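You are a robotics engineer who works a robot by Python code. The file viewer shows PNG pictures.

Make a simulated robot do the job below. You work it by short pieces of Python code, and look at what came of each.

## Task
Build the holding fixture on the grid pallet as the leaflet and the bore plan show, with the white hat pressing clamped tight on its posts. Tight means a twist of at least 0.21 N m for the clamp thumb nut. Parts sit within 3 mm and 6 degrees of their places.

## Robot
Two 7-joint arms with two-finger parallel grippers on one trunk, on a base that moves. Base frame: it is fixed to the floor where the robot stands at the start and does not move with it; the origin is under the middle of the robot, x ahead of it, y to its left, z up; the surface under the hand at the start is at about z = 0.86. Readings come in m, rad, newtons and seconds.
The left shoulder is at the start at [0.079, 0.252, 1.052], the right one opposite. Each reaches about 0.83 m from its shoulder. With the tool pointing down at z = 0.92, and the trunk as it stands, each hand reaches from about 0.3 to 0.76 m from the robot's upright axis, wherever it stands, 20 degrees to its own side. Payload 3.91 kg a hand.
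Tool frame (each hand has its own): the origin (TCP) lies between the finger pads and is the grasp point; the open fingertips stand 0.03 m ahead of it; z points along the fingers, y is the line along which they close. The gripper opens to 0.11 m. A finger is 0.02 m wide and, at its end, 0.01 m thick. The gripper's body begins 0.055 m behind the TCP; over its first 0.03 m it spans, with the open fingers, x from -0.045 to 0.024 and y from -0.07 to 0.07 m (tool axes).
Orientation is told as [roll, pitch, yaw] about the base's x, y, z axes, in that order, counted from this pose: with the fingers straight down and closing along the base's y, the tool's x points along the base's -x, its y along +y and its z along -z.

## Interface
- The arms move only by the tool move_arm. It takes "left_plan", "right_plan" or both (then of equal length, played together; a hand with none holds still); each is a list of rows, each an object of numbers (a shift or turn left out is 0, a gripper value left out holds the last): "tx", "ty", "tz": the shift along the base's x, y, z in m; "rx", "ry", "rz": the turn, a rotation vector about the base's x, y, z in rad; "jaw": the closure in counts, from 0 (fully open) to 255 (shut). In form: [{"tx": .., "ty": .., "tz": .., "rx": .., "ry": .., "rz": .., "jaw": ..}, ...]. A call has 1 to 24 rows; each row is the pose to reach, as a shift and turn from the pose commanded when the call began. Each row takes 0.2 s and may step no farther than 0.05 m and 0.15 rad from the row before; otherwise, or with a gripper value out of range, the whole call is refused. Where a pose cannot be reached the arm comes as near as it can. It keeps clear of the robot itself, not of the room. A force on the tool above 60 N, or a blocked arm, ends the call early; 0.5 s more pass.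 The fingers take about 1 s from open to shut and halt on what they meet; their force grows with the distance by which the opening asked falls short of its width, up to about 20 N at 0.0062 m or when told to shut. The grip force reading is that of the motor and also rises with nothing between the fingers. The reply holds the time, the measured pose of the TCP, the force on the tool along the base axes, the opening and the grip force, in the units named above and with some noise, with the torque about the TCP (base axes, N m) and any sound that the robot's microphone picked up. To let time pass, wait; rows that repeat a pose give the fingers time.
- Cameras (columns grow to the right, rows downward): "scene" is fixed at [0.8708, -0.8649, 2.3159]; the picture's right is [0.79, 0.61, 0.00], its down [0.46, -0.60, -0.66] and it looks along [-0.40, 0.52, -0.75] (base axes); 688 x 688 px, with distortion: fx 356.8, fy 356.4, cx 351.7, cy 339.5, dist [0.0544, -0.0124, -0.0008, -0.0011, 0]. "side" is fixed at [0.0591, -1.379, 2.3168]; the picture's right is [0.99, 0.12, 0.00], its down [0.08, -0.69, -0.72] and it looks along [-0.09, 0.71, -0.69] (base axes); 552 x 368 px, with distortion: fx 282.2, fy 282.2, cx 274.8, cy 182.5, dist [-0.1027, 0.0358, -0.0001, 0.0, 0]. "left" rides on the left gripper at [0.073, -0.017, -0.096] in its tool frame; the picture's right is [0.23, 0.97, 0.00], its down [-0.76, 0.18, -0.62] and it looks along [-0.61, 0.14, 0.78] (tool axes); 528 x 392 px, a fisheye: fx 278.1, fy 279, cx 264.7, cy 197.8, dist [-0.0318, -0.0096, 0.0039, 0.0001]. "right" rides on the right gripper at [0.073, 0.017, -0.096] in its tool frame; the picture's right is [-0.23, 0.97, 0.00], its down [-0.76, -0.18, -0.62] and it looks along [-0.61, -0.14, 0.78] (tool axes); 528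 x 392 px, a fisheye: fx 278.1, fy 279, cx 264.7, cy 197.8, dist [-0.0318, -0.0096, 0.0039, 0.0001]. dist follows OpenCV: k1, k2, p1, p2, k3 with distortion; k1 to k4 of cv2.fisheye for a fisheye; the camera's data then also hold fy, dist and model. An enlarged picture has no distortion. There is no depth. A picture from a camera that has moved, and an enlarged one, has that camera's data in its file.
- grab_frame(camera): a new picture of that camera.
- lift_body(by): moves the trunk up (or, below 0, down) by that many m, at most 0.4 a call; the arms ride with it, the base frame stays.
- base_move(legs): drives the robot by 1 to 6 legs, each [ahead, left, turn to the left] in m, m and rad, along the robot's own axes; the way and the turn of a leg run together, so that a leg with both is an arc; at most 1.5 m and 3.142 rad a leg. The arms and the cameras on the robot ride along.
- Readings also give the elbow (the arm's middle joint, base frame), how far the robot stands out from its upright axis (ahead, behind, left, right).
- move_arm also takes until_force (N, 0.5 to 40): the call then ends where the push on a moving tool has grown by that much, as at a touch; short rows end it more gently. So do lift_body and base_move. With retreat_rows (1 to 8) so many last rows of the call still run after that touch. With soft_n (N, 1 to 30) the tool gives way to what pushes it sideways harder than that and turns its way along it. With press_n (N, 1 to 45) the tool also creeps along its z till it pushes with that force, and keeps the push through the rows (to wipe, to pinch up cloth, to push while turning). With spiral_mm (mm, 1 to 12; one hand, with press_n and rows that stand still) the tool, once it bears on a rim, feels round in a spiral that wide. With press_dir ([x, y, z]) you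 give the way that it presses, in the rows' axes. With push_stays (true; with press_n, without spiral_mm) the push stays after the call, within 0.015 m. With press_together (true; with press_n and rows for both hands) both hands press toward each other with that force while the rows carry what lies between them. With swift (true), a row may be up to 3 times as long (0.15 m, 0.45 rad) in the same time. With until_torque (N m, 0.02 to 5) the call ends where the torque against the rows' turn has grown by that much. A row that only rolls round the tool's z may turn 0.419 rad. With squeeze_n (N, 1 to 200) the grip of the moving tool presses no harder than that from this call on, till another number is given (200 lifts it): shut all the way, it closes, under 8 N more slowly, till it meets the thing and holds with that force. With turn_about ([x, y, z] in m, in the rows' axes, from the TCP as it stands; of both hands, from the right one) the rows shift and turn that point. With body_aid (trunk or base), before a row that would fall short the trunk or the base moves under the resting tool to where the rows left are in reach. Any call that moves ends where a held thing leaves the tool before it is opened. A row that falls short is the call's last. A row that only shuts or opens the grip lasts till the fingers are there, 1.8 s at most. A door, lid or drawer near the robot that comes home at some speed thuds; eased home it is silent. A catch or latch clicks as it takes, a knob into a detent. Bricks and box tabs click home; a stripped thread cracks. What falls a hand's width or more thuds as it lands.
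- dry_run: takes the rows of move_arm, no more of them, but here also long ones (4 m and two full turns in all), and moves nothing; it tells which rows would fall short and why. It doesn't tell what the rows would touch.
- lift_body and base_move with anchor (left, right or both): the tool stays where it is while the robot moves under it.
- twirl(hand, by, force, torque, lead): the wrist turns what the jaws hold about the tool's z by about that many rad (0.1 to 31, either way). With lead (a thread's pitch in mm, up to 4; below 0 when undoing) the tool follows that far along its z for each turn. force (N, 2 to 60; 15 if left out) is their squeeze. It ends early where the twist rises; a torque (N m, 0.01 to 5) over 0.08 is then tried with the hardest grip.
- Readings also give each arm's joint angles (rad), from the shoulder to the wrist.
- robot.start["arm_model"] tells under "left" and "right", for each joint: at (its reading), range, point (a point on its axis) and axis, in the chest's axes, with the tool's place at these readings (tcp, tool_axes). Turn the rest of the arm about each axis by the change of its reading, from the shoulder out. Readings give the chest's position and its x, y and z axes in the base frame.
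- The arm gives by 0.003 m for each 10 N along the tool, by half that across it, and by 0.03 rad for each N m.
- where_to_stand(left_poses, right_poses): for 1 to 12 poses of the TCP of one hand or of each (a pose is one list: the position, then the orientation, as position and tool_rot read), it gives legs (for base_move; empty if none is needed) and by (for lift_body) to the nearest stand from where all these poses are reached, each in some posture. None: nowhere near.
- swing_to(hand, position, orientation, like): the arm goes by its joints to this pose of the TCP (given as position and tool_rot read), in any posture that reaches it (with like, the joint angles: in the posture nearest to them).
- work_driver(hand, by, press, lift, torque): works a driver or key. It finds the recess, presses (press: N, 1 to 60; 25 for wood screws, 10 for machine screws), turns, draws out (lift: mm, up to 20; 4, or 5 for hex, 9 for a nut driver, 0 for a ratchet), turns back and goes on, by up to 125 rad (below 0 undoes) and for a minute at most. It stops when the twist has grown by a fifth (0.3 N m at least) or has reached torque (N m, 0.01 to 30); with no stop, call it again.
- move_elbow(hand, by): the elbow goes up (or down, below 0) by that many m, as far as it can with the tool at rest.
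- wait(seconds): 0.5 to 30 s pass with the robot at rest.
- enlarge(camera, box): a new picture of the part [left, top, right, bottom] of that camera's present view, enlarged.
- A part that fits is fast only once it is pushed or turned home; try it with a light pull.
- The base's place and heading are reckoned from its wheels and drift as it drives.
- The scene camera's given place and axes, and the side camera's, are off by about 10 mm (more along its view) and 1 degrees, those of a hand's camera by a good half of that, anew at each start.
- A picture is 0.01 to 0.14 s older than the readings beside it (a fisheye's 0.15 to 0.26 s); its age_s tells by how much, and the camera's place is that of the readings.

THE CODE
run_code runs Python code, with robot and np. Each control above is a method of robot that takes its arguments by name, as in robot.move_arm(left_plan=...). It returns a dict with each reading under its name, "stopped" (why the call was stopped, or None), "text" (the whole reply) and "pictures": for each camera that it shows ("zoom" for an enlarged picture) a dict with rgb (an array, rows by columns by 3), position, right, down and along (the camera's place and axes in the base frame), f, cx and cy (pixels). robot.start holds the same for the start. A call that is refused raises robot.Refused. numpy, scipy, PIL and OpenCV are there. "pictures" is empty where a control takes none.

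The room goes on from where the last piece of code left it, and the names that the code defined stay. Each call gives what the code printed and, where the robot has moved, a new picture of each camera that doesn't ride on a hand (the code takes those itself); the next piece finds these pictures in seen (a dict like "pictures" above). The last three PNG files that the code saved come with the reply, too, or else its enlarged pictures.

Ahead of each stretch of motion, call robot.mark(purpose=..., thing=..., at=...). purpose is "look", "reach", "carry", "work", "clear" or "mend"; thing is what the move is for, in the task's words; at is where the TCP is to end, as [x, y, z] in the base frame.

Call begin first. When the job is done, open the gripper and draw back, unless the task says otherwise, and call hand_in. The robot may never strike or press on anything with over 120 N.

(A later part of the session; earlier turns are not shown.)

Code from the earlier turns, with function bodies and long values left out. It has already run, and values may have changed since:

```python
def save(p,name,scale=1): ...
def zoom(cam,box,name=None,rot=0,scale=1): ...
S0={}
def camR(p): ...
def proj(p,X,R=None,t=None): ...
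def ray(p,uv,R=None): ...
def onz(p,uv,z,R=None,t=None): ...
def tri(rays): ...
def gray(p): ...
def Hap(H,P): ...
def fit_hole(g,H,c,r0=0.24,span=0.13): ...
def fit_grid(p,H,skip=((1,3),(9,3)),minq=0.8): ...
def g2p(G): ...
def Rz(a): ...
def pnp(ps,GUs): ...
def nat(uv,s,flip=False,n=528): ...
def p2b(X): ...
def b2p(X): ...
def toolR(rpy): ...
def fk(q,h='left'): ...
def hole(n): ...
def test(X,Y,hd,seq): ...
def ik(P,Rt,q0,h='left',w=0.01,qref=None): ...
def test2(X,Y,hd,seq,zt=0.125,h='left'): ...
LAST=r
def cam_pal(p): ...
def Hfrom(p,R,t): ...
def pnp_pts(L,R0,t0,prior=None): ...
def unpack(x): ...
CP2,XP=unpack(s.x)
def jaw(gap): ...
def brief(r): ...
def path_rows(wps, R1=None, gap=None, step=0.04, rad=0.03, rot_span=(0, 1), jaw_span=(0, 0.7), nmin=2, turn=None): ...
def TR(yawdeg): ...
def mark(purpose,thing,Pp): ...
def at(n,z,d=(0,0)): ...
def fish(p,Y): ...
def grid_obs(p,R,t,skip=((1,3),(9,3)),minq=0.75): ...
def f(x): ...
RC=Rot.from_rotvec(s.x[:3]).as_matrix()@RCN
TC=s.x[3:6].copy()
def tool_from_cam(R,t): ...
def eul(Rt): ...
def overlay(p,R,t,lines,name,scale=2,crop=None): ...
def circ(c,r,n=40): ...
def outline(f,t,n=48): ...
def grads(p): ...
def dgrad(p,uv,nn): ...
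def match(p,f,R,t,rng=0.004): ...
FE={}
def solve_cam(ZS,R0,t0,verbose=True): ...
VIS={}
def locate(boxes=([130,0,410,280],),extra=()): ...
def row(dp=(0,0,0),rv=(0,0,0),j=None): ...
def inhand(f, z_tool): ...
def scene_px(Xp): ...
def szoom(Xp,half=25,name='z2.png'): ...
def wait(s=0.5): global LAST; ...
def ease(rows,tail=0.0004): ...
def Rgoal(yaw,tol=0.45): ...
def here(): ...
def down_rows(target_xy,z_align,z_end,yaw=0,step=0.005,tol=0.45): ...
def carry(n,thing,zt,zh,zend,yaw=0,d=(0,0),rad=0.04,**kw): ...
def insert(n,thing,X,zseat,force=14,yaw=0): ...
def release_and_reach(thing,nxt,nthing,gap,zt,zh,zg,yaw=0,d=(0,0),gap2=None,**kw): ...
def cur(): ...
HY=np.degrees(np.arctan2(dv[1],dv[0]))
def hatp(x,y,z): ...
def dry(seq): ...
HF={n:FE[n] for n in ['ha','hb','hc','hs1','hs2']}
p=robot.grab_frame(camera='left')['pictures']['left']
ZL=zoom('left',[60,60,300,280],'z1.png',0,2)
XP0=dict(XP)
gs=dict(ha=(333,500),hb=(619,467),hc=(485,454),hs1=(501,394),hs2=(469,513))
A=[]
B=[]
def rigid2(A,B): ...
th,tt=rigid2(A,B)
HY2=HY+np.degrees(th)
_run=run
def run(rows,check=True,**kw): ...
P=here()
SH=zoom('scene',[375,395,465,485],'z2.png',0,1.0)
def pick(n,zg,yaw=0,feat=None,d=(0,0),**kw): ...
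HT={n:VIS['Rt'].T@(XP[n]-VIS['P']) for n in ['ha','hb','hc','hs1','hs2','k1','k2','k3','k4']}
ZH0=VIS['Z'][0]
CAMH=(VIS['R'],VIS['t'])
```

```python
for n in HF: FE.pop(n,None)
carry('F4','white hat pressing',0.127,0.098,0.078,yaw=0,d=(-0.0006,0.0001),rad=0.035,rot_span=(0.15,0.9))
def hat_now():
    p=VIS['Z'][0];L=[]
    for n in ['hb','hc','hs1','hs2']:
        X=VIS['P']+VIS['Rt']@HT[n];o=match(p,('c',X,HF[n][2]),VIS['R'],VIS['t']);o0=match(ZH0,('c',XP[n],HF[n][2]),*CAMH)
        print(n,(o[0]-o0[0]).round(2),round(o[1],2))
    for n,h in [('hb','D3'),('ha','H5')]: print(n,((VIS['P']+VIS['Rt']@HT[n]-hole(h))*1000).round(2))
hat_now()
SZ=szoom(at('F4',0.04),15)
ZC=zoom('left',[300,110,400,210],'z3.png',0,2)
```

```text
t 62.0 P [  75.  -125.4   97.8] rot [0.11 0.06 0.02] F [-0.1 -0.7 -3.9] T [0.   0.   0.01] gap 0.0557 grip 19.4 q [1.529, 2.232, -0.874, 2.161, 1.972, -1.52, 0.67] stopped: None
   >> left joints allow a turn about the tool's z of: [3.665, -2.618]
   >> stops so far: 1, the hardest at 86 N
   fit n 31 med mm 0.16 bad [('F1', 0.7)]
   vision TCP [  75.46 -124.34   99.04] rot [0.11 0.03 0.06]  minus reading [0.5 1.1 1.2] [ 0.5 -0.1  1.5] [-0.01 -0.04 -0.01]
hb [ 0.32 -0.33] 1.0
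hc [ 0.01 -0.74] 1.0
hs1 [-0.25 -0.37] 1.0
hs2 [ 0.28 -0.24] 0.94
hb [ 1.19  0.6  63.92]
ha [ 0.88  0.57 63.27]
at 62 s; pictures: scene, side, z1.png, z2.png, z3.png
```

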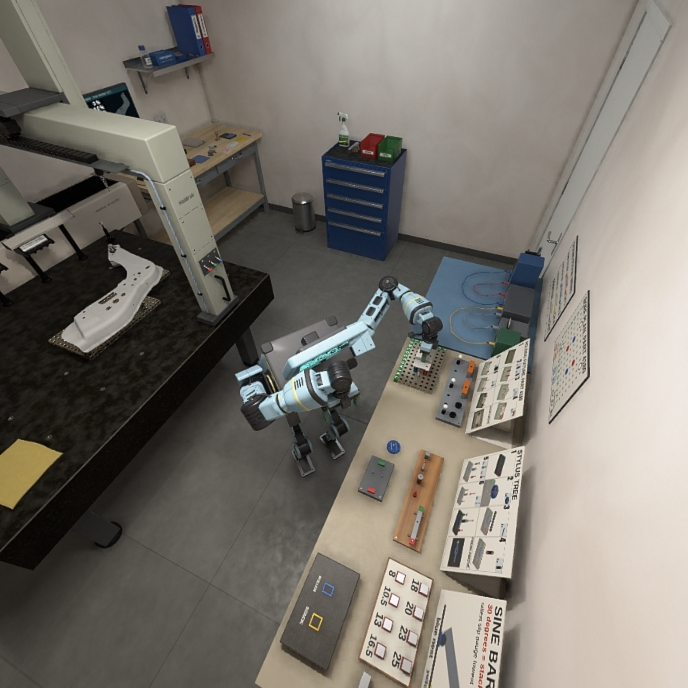

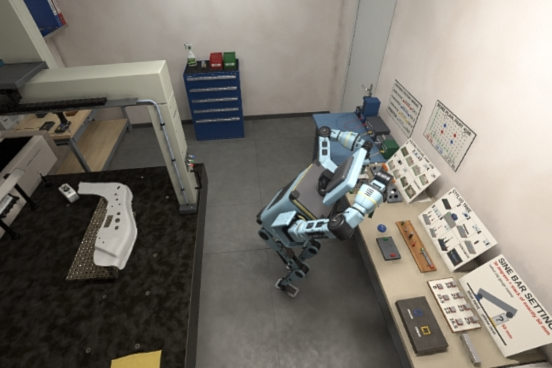

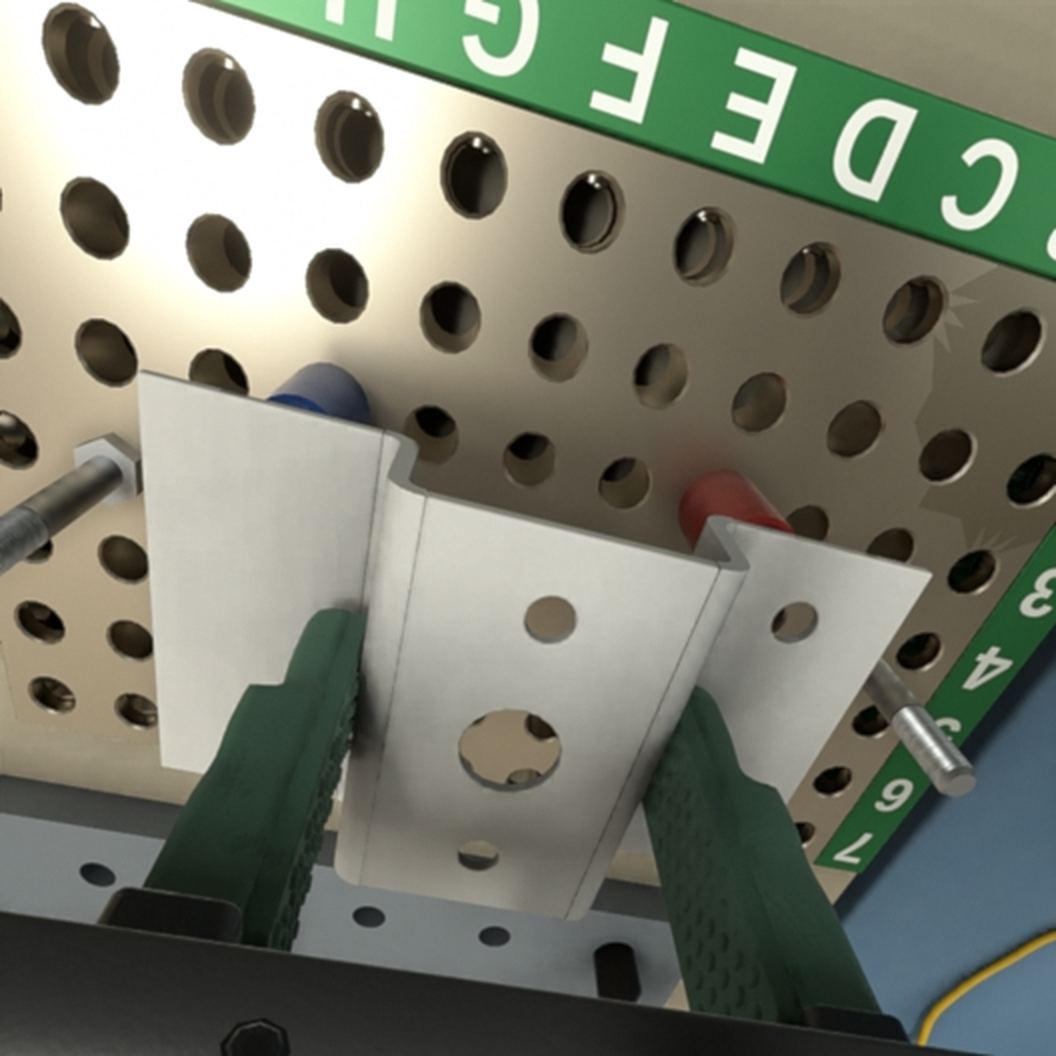

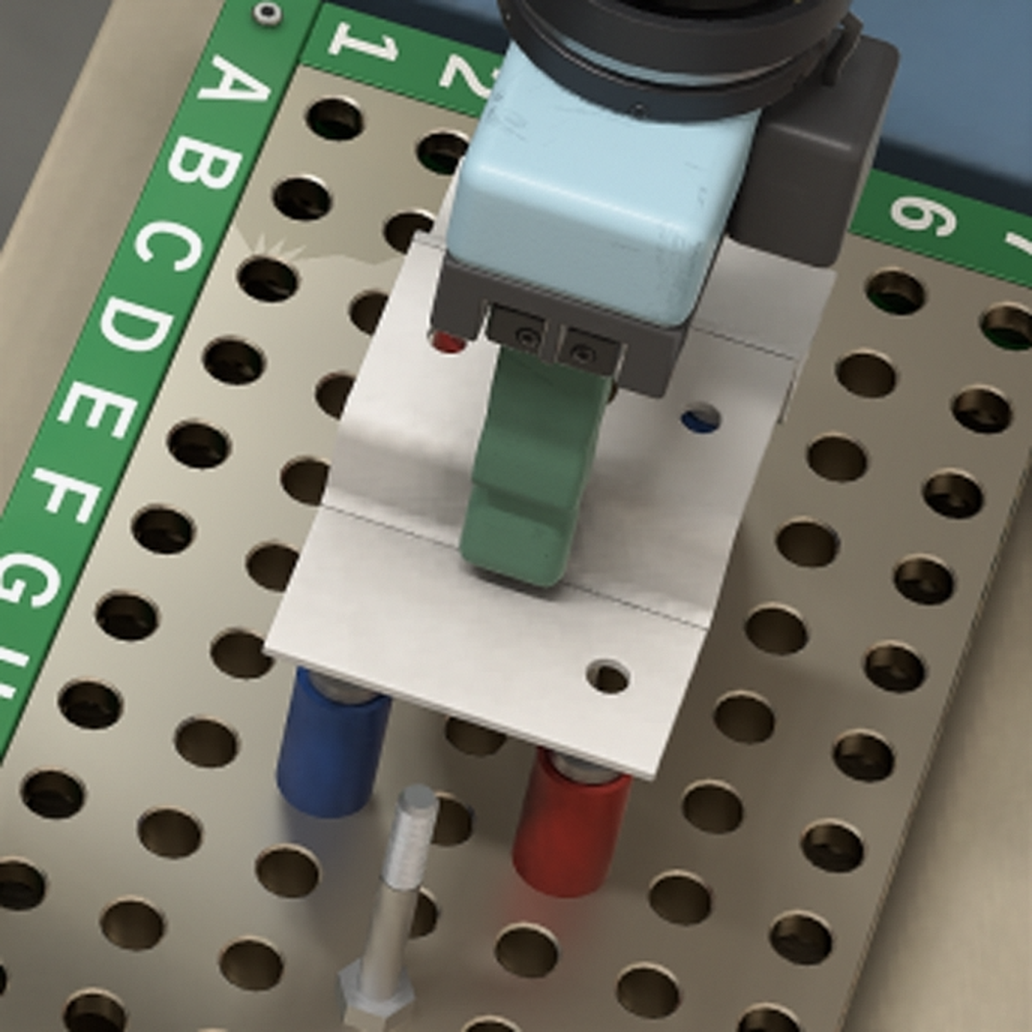

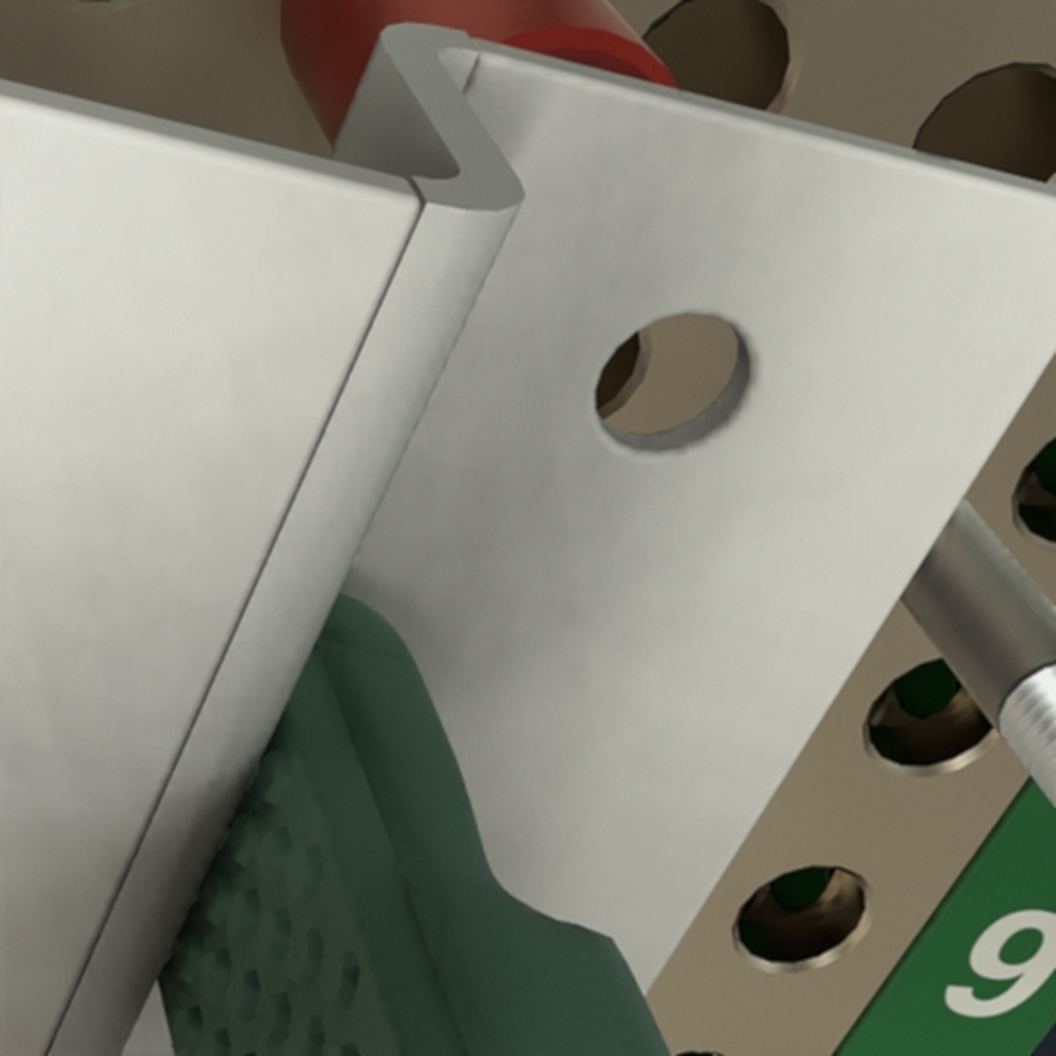

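```python
X=VIS['P']+VIS['Rt']@HT['ha'];X[2]=0.0622
o=match(SZ,('c',X,0.0043),*CP2['S']);print((onz(SZ,o[0],X[2],*CP2['S'])-hole('H5'))*1000)
mark('work','white hat pressing',at('F4',0.078))
run(down_rows(at('F4',0,(-0.0005,0.0002)),0.092,0.070,0),until_force=13)
locate();save(VIS['Z'][0],'z1.png',2);hat_now()
SZ=szoom(at('F4',0.04),15)
```

```text
[ 0.2822 -0.4385 62.2   ]
t 63.8 P [  75.  -125.7   79.5] rot [ 0.   -0.06  0.08] F [ 0.3  0.9 -2.4] T [-0.02 -0.06  0.03] gap 0.0557 grip 19.6 q [1.527, 2.232, -0.932, 2.185, 1.941, -1.463, 0.675] stopped: stopped in row 6 (left hand): the force on the tool changed by as much as was asked; the commanded pose now lies on the row's line, as far along as the tool got
   >> left joints allow a turn about the tool's z of: [3.665, -2.618]
   >> stops so far: 1, the hardest at 86 N
   >> stopped in row 6 (left hand): the force on the tool changed by as much as was asked; the commanded pose now lies on the row's line, as far along as the tool got
   fit n 25 med mm 0.18 bad []
   vision TCP [  74.62 -125.09   79.29] rot [ 0.03 -0.1   0.04]  minus reading [-0.4  0.6 -0.3] [2.  0.6 0.4] [ 0.03 -0.02 -0.13]
hb [ 1.47 -1.4 ] 0.54
hc [ 0.27 -0.21] 0.94
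hs1 [-0.04  0.41] 1.0
hs2 [0.43 0.4 ] 0.9
hb [ 0.45 -0.19 44.04]
ha [ 0.1  -0.24 43.64]
at 64 s; pictures: scene, side, z1.png, z2.png
```

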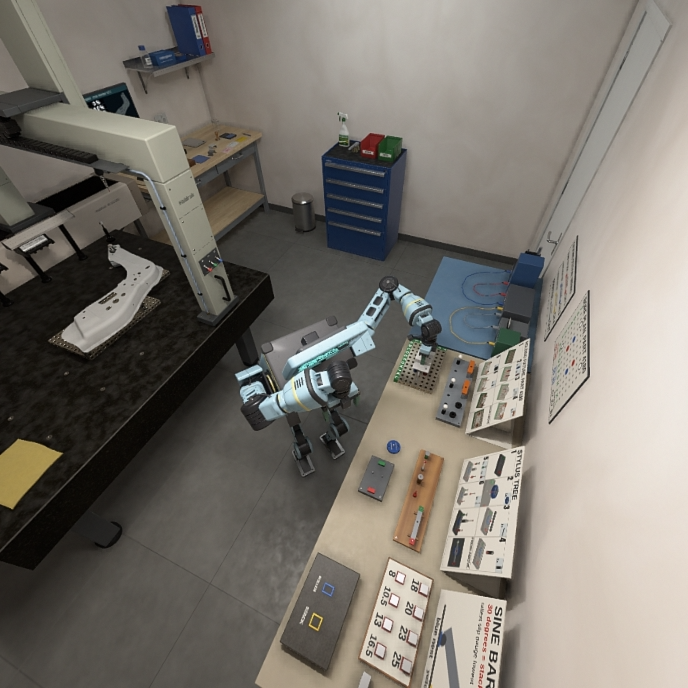

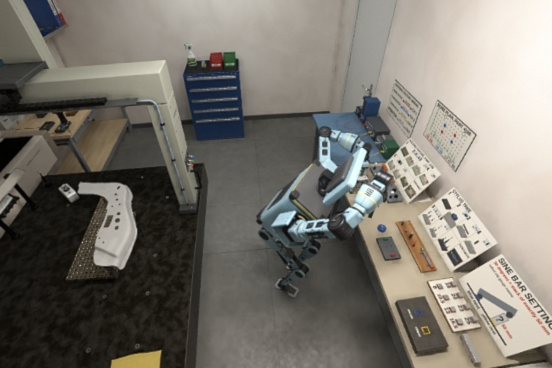

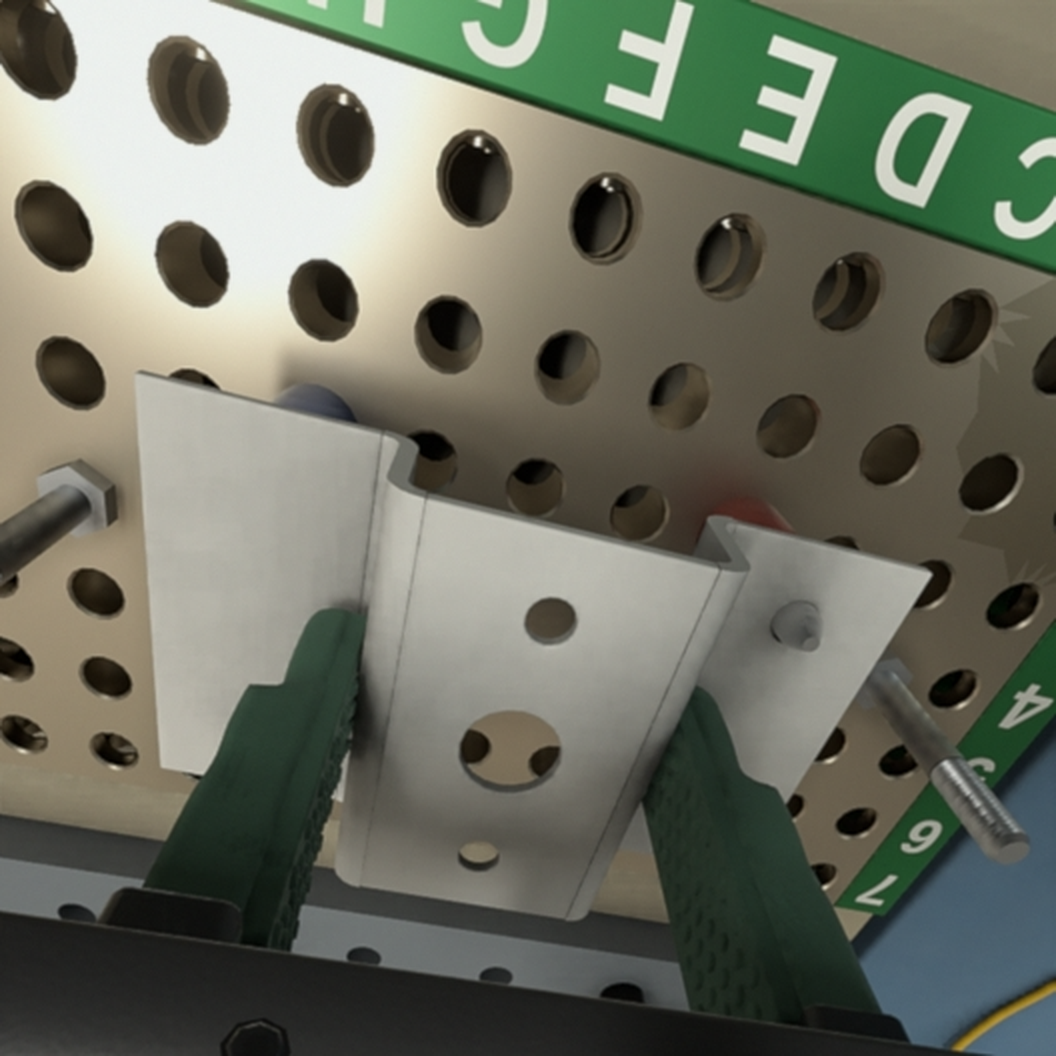

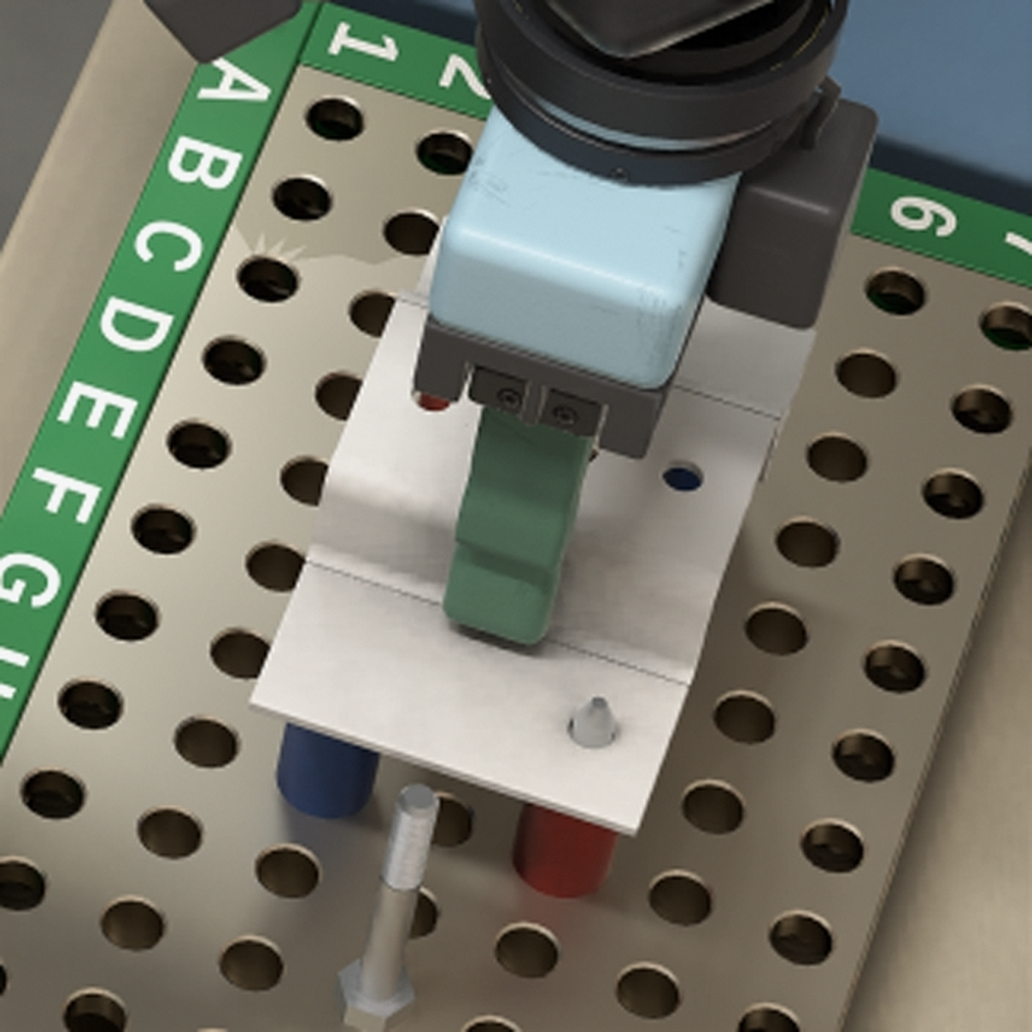

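```python
b=onz(S0['Sl'],nat((223,892),1.5),-0.021,*CP2['S']);d=ray(S0['Sl'],nat((709,734),1.5),CP2['S'][0]);o=CP2['S'][1];tp=o+d*(b[1]-o[1])/d[1]
print('leaflet foot',b,'top',tp,'X at z=0.12',b[0]+(tp[0]-b[0])*(0.12-b[2])/(tp[2]-b[2]),'at 0.036',b[0]+(tp[0]-b[0])*(0.036-b[2])/(tp[2]-b[2]))
for n in ['pH3','pD5']+[a+str(j) for a in 'DEFGH' for j in (3,4,5)]: FE.pop(n,None)
a=at('F4',0.115);b=at('c1',0.115);c=at('c1',0.15);e=at('B4',0.15)
t=dry([(a,0),((a+b)/2,45),(b,90),(at('c1',0.066),90),(c,90)]+[(c+(e-c)*u,90-180*u) for u in np.linspace(0,1,9)[1:]]+[(at('B4',0.07),-90)]);print(t)
assert 'every' in t and tp[0]>0.45
release_and_reach('white hat pressing','c1','clamp',0.070,0.118,0.090,0.066,yaw=90,gap2=0.040,rot_span=(0.13,0.98))
SZ=szoom(at('F4',0.04),15)
```

```text
leaflet foot [ 0.349  -0.4044 -0.021 ] top [ 0.4999 -0.4044  0.243 ] X at z=0.12 0.429570293658606 at 0.036 0.38157189749560866
every row is in reach
t 64.4 P [  71.9 -126.9   80.5] rot [ 0.   -0.06  0.08] F [0.9 0.1 0.3] T [ 0.02 -0.   -0.03] gap 0.0697 grip 0.0 q [1.527, 2.236, -0.932, 2.189, 1.941, -1.463, 0.675] stopped: None
   >> left joints allow a turn about the tool's z of: [3.665, -2.618]
   >> stops so far: 1, the hardest at 86 N
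t 67.8 P [296.2 -82.2  90.4] rot [-0.17  0.   89.75] F [ 0.6 -0.  -0.7] T [-0.03  0.02  0.  ] gap 0.0391 grip 0.1 q [0.417, 1.887, 0.03, 1.168, 1.906, -1.574, 1.815] stopped: None
   >> left joints allow a turn about the tool's z of: [4.712, -1.222]
   >> stops so far: 1, the hardest at 86 N
   fit n 12 med mm 0.11 bad []
   vision TCP [296.31 -81.12  93.16] rot [-0.08 -0.09 89.81]  minus reading [0.2 1.1 2.7] [ 0.1 -2.2  3.9] [-0.    0.02  0.04]
at 68 s; pictures: scene, side, z1.png, z2.png
```

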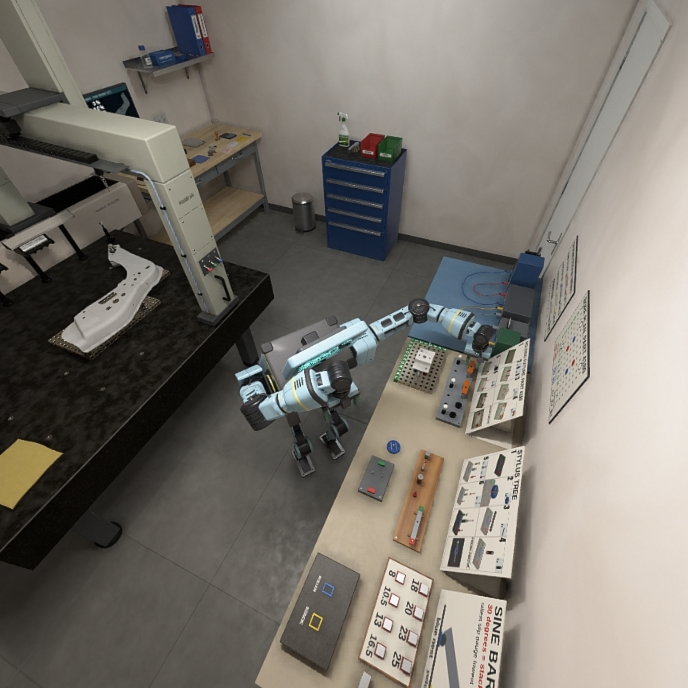

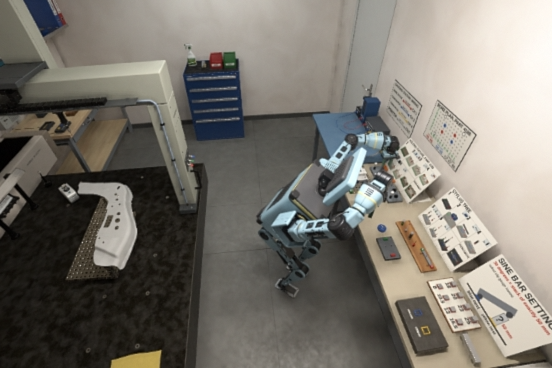

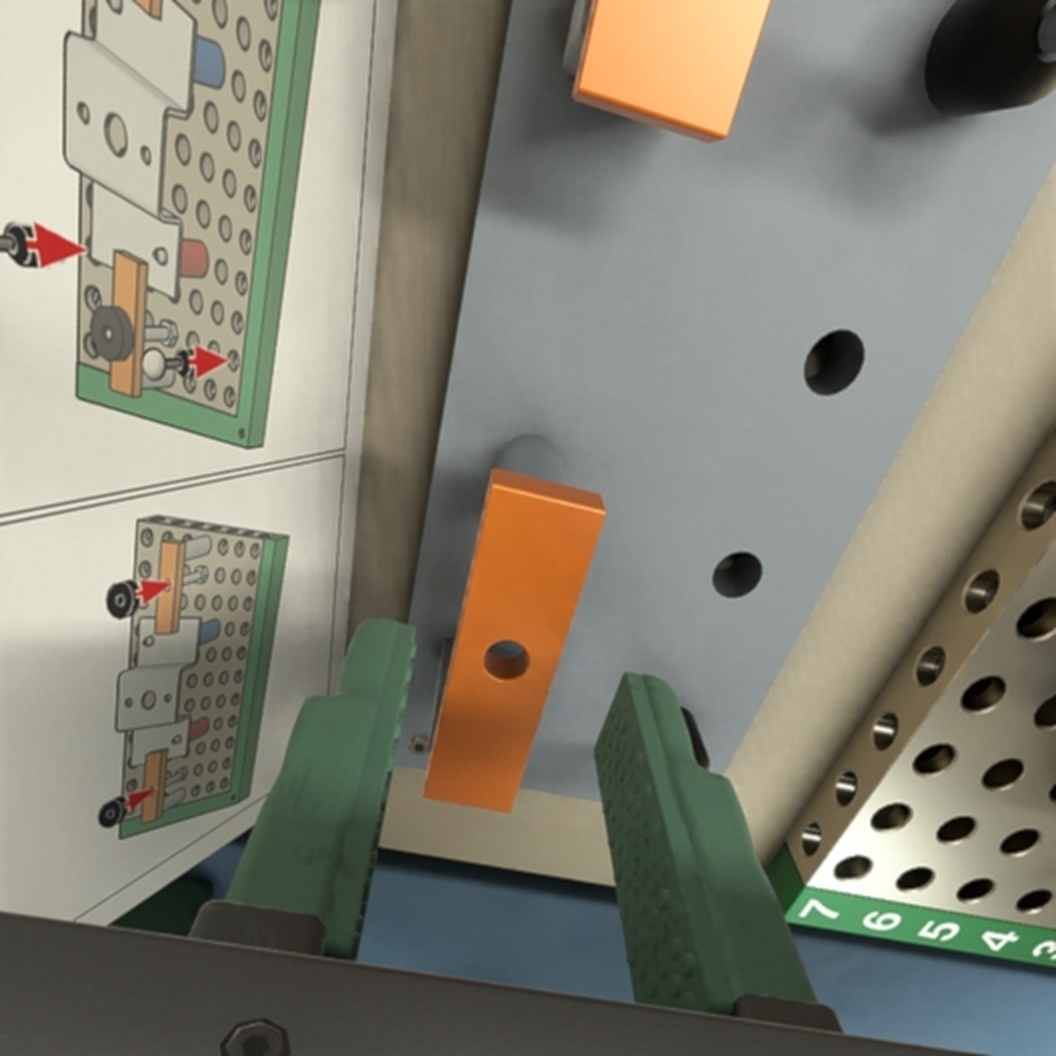

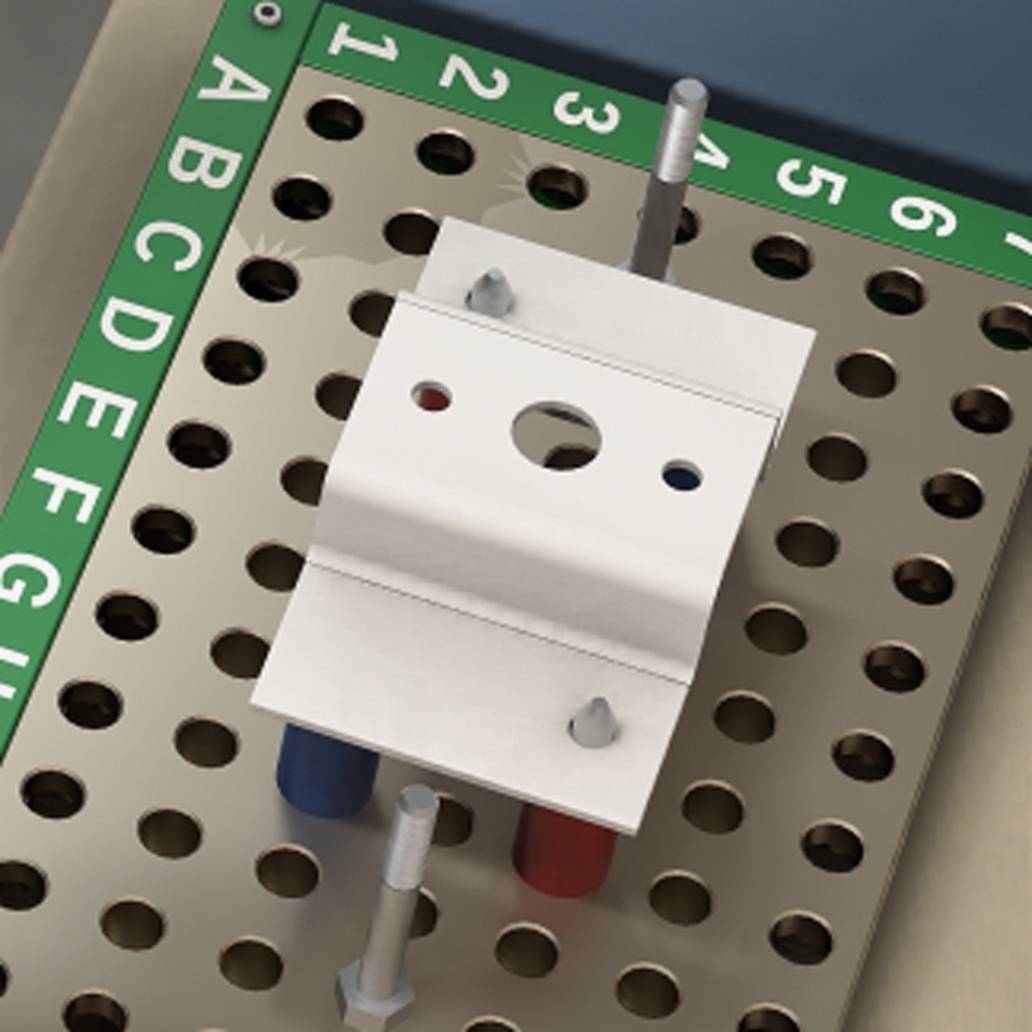

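```python
pick('c1',0.066,yaw=90)
FE.pop('c1');locate();zc=VIS['P'][2]-0.049
Xc=inhand(('c',(0,0),0.0045),zc)
save(VIS['Z'][0],'z1.png',2)
def turn_rows(wps,dyaw,n=24,rad=0.04,first=2,last=0.5):
    rows=path_rows(wps,None,rad=rad,nmin=n)
    v=np.ones(n);v[:first]=0;v[first]=0.6;v[-1]=last;w=np.cumsum(v)/v.sum()
    for r_,a in zip(rows,w): r_.update(rx=0.,ry=0.,rz=float(dyaw*a))
    return rows
```

```text
t 69.3 P [296.5 -78.3  65.2] rot [-0.06 -0.11 89.75] F [ 0.5 -0.5  0.3] T [0.01 0.03 0.02] gap 0.0391 grip 0.1 q [0.421, 1.847, 0.009, 1.192, 1.876, -1.536, 1.826] stopped: None
   >> left joints allow a turn about the tool's z of: [4.712, -1.222]
   >> stops so far: 1, the hardest at 86 N
   fit n 5 med mm 0.05 bad []
   vision TCP [296.48 -79.68  65.53] rot [-0.13 -0.15 89.78]  minus reading [-0.  -1.4  0.3] [ 0.3 -1.6  2.1] [-0.03  0.03  0.02]
t 69.8 P [296.5 -78.4  65.3] rot [-0.06 -0.11 89.75] F [ 0.3 -0.3  1. ] T [0.02 0.   0.01] gap 0.0219 grip 20.1 q [0.421, 1.847, 0.007, 1.192, 1.876, -1.536, 1.827] stopped: None
   >> left joints allow a turn about the tool's z of: [4.712, -1.222]
   >> stops so far: 1, the hardest at 86 N
   fit n 5 med mm 0.08 bad []
   vision TCP [296.37 -79.77  63.95] rot [-0.11 -0.16 89.79]  minus reading [-0.1 -1.4 -1.4] [ 0.2 -1.6  0.5] [-0.    0.01  0.02]
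   in hand [ 0.62 -0.44 14.95] q 1.0
at 70 s; pictures: scene, side, z1.png
```

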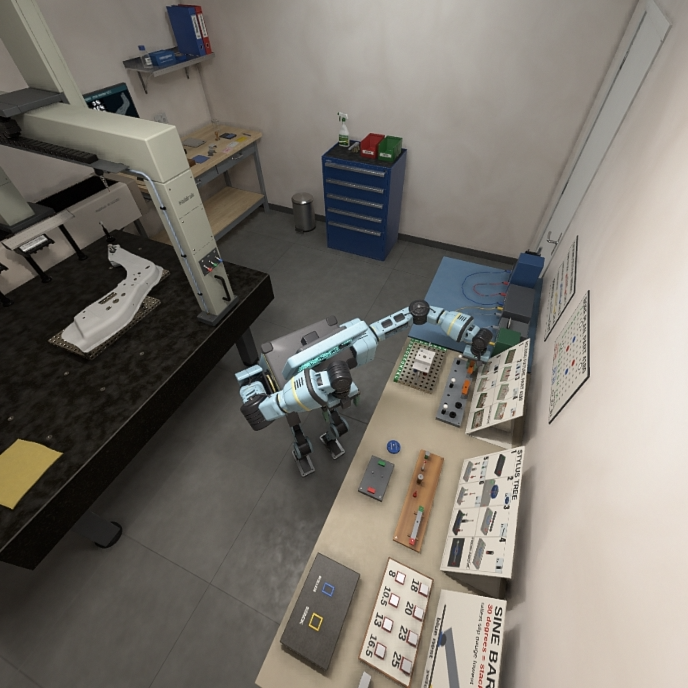

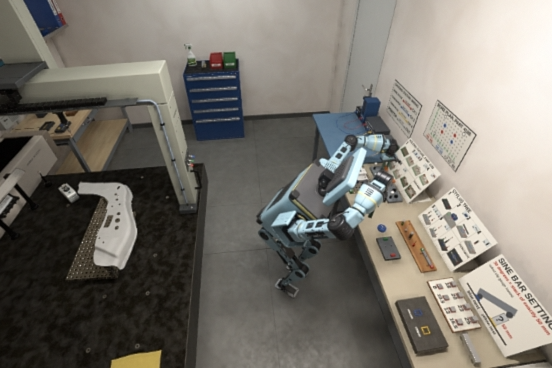

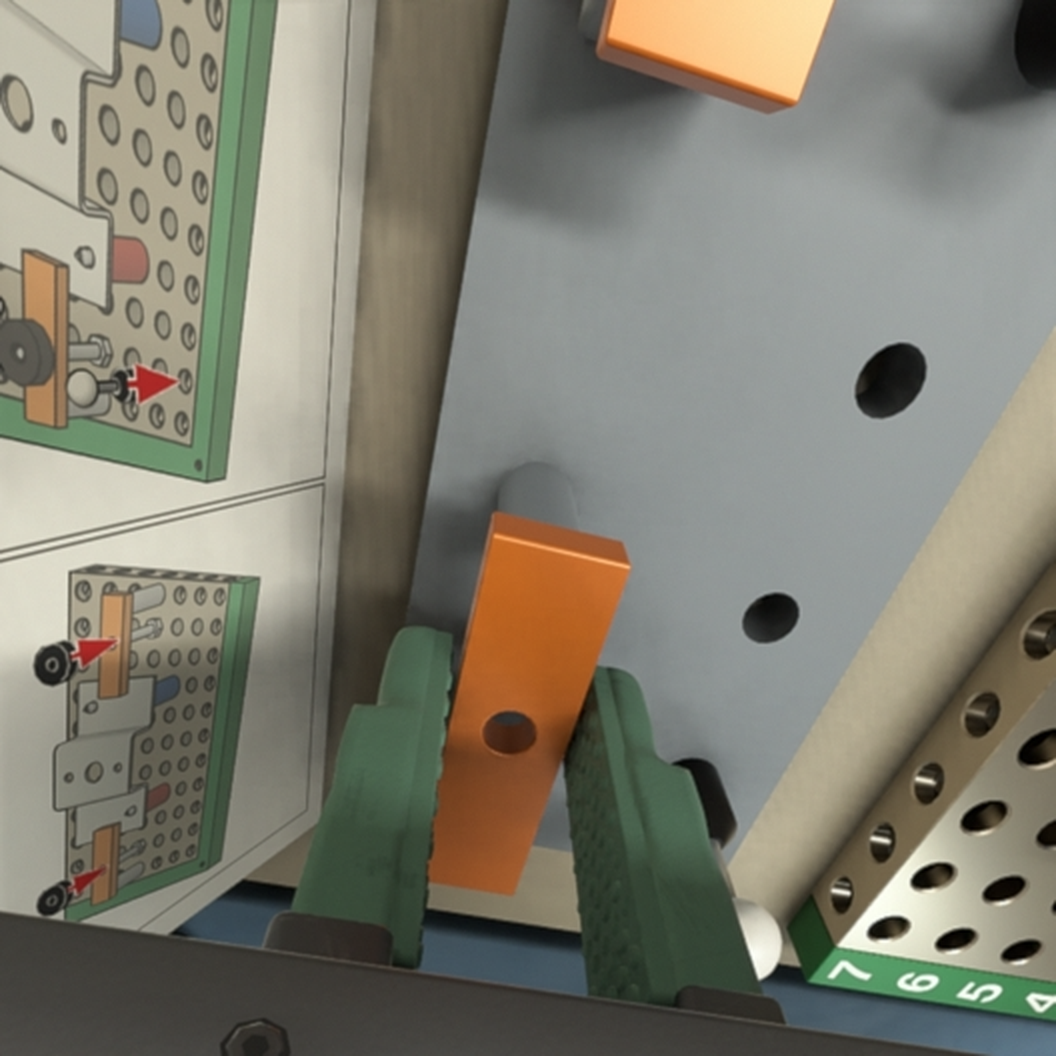

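```python
mark('carry','clamp',at('B4',0.069))
P=here();y0=eul(VIS['Rt'])[2]
# one flowing path: straight up, then half a turn on the way over
W=[at('c1',0.150),at('B4',0.150),at('B4',0.103)];W[0][:2]=P[:2]
base=path_rows([p2b(w) for w in W],None,rad=0.04,nmin=24)
B=np.array([[0,0,0]]+[[r_['tx'],r_['ty'],r_['tz']] for r_ in base]);S=np.r_[0,np.cumsum(np.linalg.norm(np.diff(B,axis=0),axis=1))]
s=np.r_[0.012,0.036,np.linspace(0.062,S[-1]-0.012,20),S[-1]-0.003,S[-1]]
v=np.ones(24);v[:2]=0;v[-1]=0.3;w=np.cumsum(v)/v.sum()
rows=[dict(tx=float(np.interp(a,S,B[:,0])),ty=float(np.interp(a,S,B[:,1])),tz=float(np.interp(a,S,B[:,2])),rz=float(np.radians(-90-y0)*b)) for a,b in zip(s,w)]
run(rows)
locate();save(VIS['Z'][0],'z1.png',2)
Xc=inhand(('c',(0,0),0.0045),zc)
SZ=szoom(at('B4',0.05),15)
ZC=zoom('left',[210,110,320,220],'z3.png',0,2)
```

```text
t 75.0 P [ 74.5 -25.  103.8] rot [ -0.11   0.   -90.22] F [ 0.2 -0.8 -0.2] T [-0.01 -0.03  0.04] gap 0.0219 grip 19.7 q [1.826, 2.267, -1.087, 1.96, 1.85, -1.71, -1.192] stopped: None
   >> left joints allow a turn about the tool's z of: [1.745, -4.363]
   >> stops so far: 1, the hardest at 86 N
   fit n 26 med mm 0.09 bad []
   vision TCP [ 75.22 -24.35 104.65] rot [ -0.1   -0.09 -88.45]  minus reading [0.7 0.6 0.8] [0.3 1.5 2.3] [-0.02 -0.04  1.75]
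   in hand [ 0.68 -0.38 14.95] q 0.85
at 75 s; pictures: scene, side, z1.png, z2.png, z3.png
```

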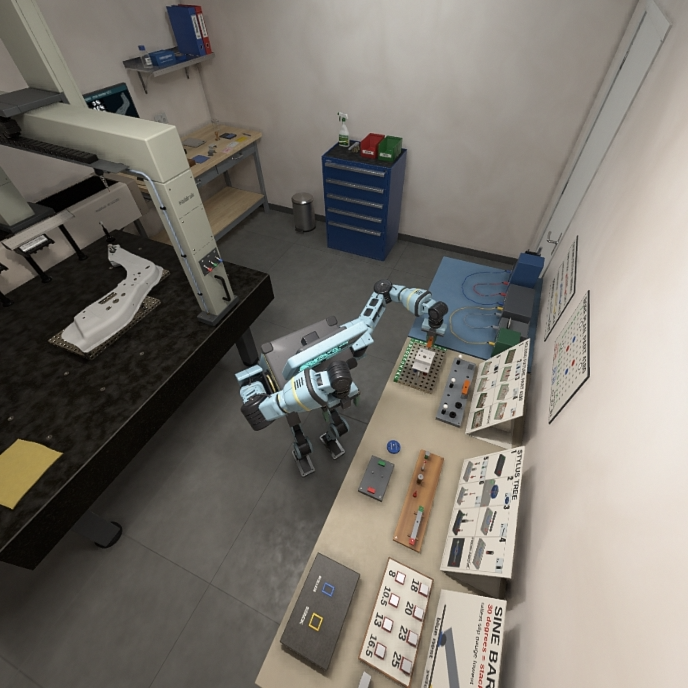

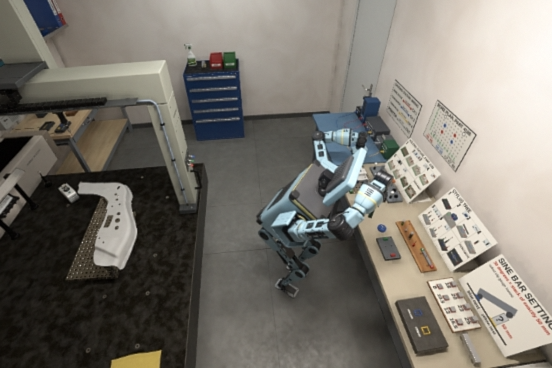

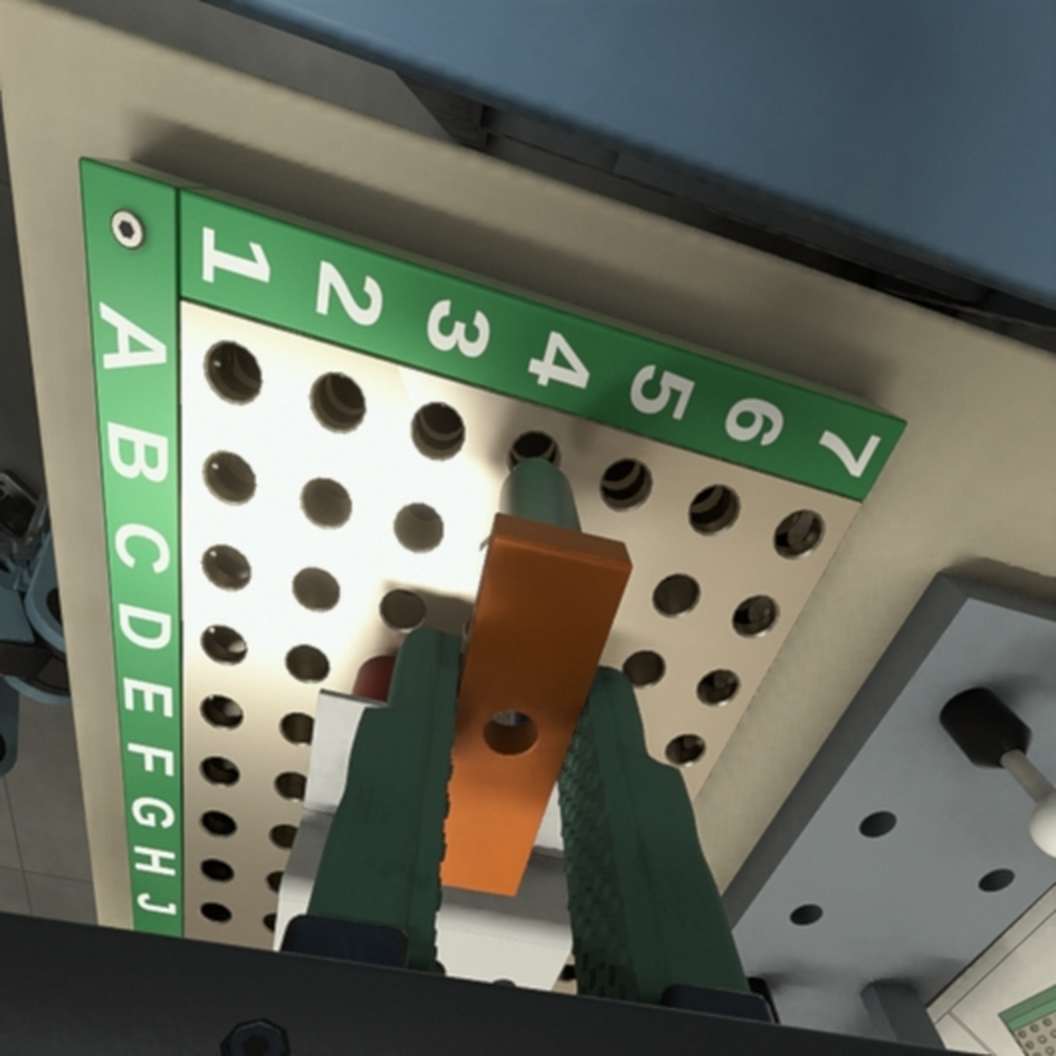

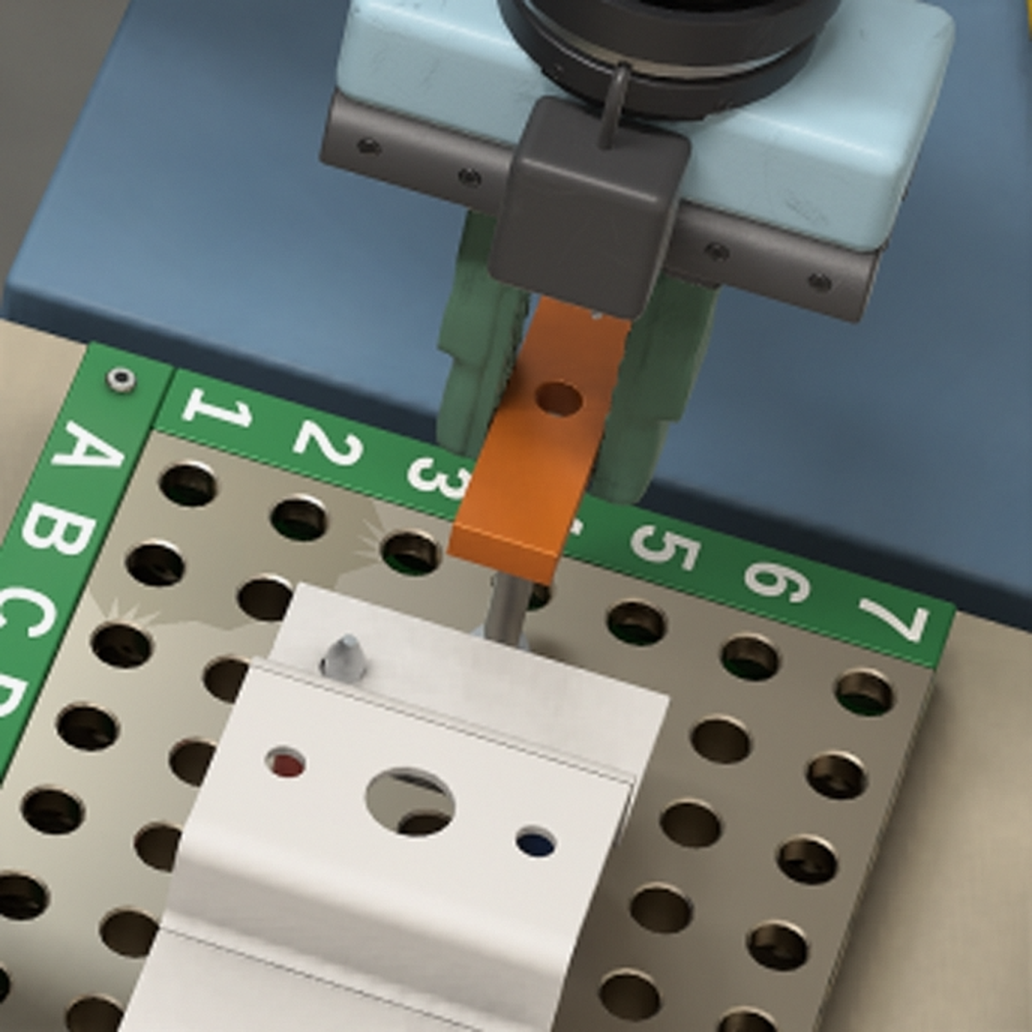

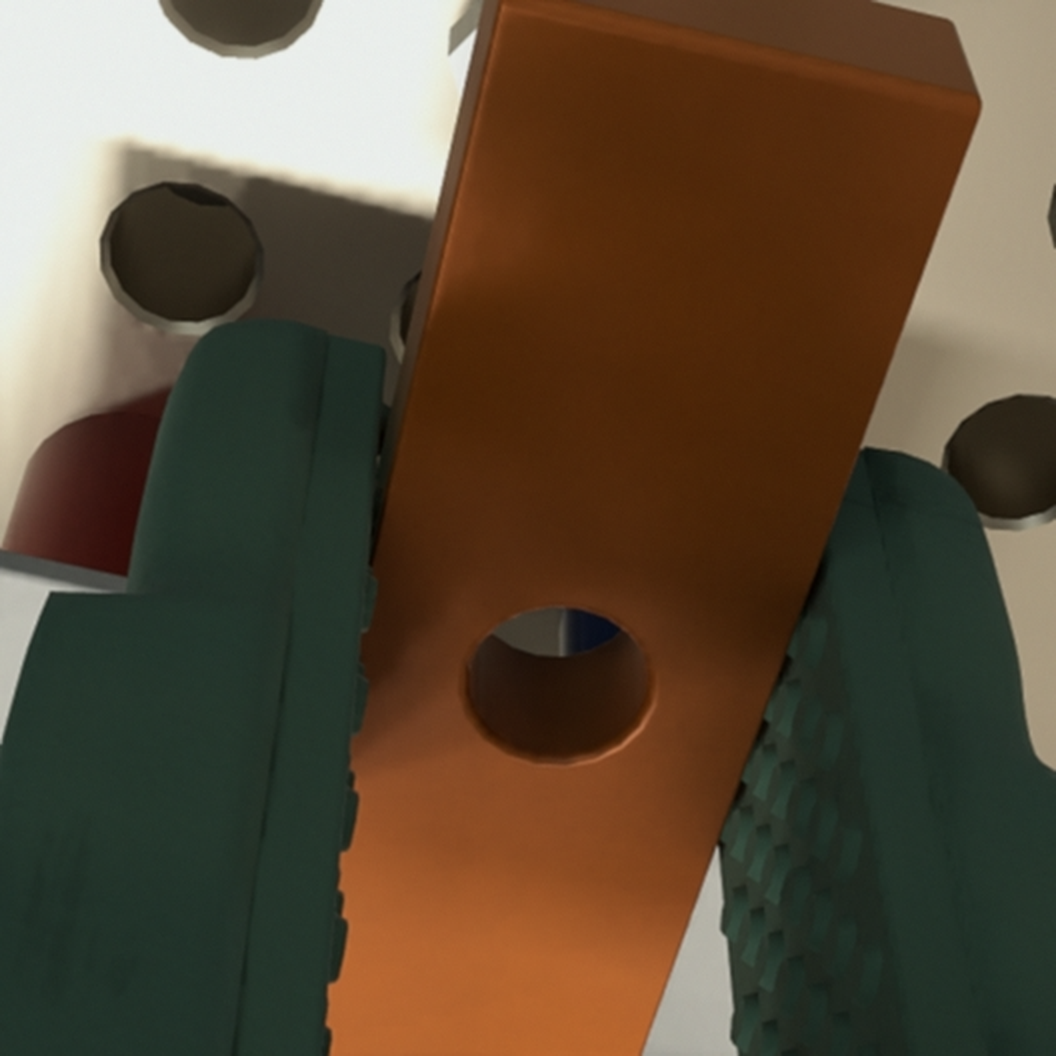

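```python
VIS['Rt']=Rz(np.radians(-90.2-eul(VIS['Rt'])[2]))@VIS['Rt'];VIS['R']=VIS['Rt']@RC;VIS['t']=VIS['P']+VIS['Rt']@TC
oh=match(ZC,('c',VIS['P']+VIS['Rt']@Xc,0.0045),VIS['R'],VIS['t'],0.002);print(oh,nat((559,684),2),onz(ZC,oh[0],zc,RC,TC))
X=onz(SZ,nat((559,399),1.5),0.088,*CP2['S']);os_=match(SZ,('c',X,0.0045),*CP2['S'],rng=0.002);print(os_,nat((559,399),1.5))
for z in (0.1025,0.1032,0.104):
    P=VIS['P'].copy();P[2]=z
    X,e=tri([(CP2['S'][1],ray(SZ,os_[0],CP2['S'][0])),(P+VIS['Rt']@TC,ray(ZC,oh[0],VIS['R']))]);print(z,X*1000,VIS['Rt'].T@(X-P)*1000,e)
for n in ['A1','A2','B2','A6','B6','C7']:
    o=match(SZ,('c',hole(n),0.0063),*CP2['S'],rng=0.002);print(n,(onz(SZ,o[0],0,*CP2['S'])-hole(n))*1000)
```

```text
(array([278.9375, 340.7262]), np.float64(0.3125), np.float64(1.9575385192297314)) [279.25 341.75] [ 0.0008 -0.0002  0.0149]
(array([372.1473, 265.7004]), np.float64(0.8333333333333334), np.float64(2.928726791794864)) [372.5    265.8333]
0.1025 [ 75.2122 -24.2142  86.6562] [ 0.165   0.0232 15.8435] [np.float64(4.239121733410478e-05), np.float64(4.239121733410339e-05)]
0.1032 [ 75.2591 -24.4878  86.9549] [-0.1078  0.0717 16.2452] [np.float64(2.0496994213814803e-05), np.float64(2.0496994213809484e-05)]
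0.104 [ 75.3127 -24.8005  87.2962] [-0.4195  0.1272 16.7042] [np.float64(4.524975066550062e-06), np.float64(4.524975066552227e-06)]
A1 [ 0.1584 -0.2665  0.    ]
A2 [ 0.2111 -0.2912  0.    ]
B2 [ 0.0696 -0.2581  0.    ]
A6 [ 0.244  -0.2466  0.    ]
B6 [ 0.2651 -0.324   0.    ]
C7 [ 0.211  -0.2251  0.    ]
at 75 s; pictures: none, as the robot has not moved
```

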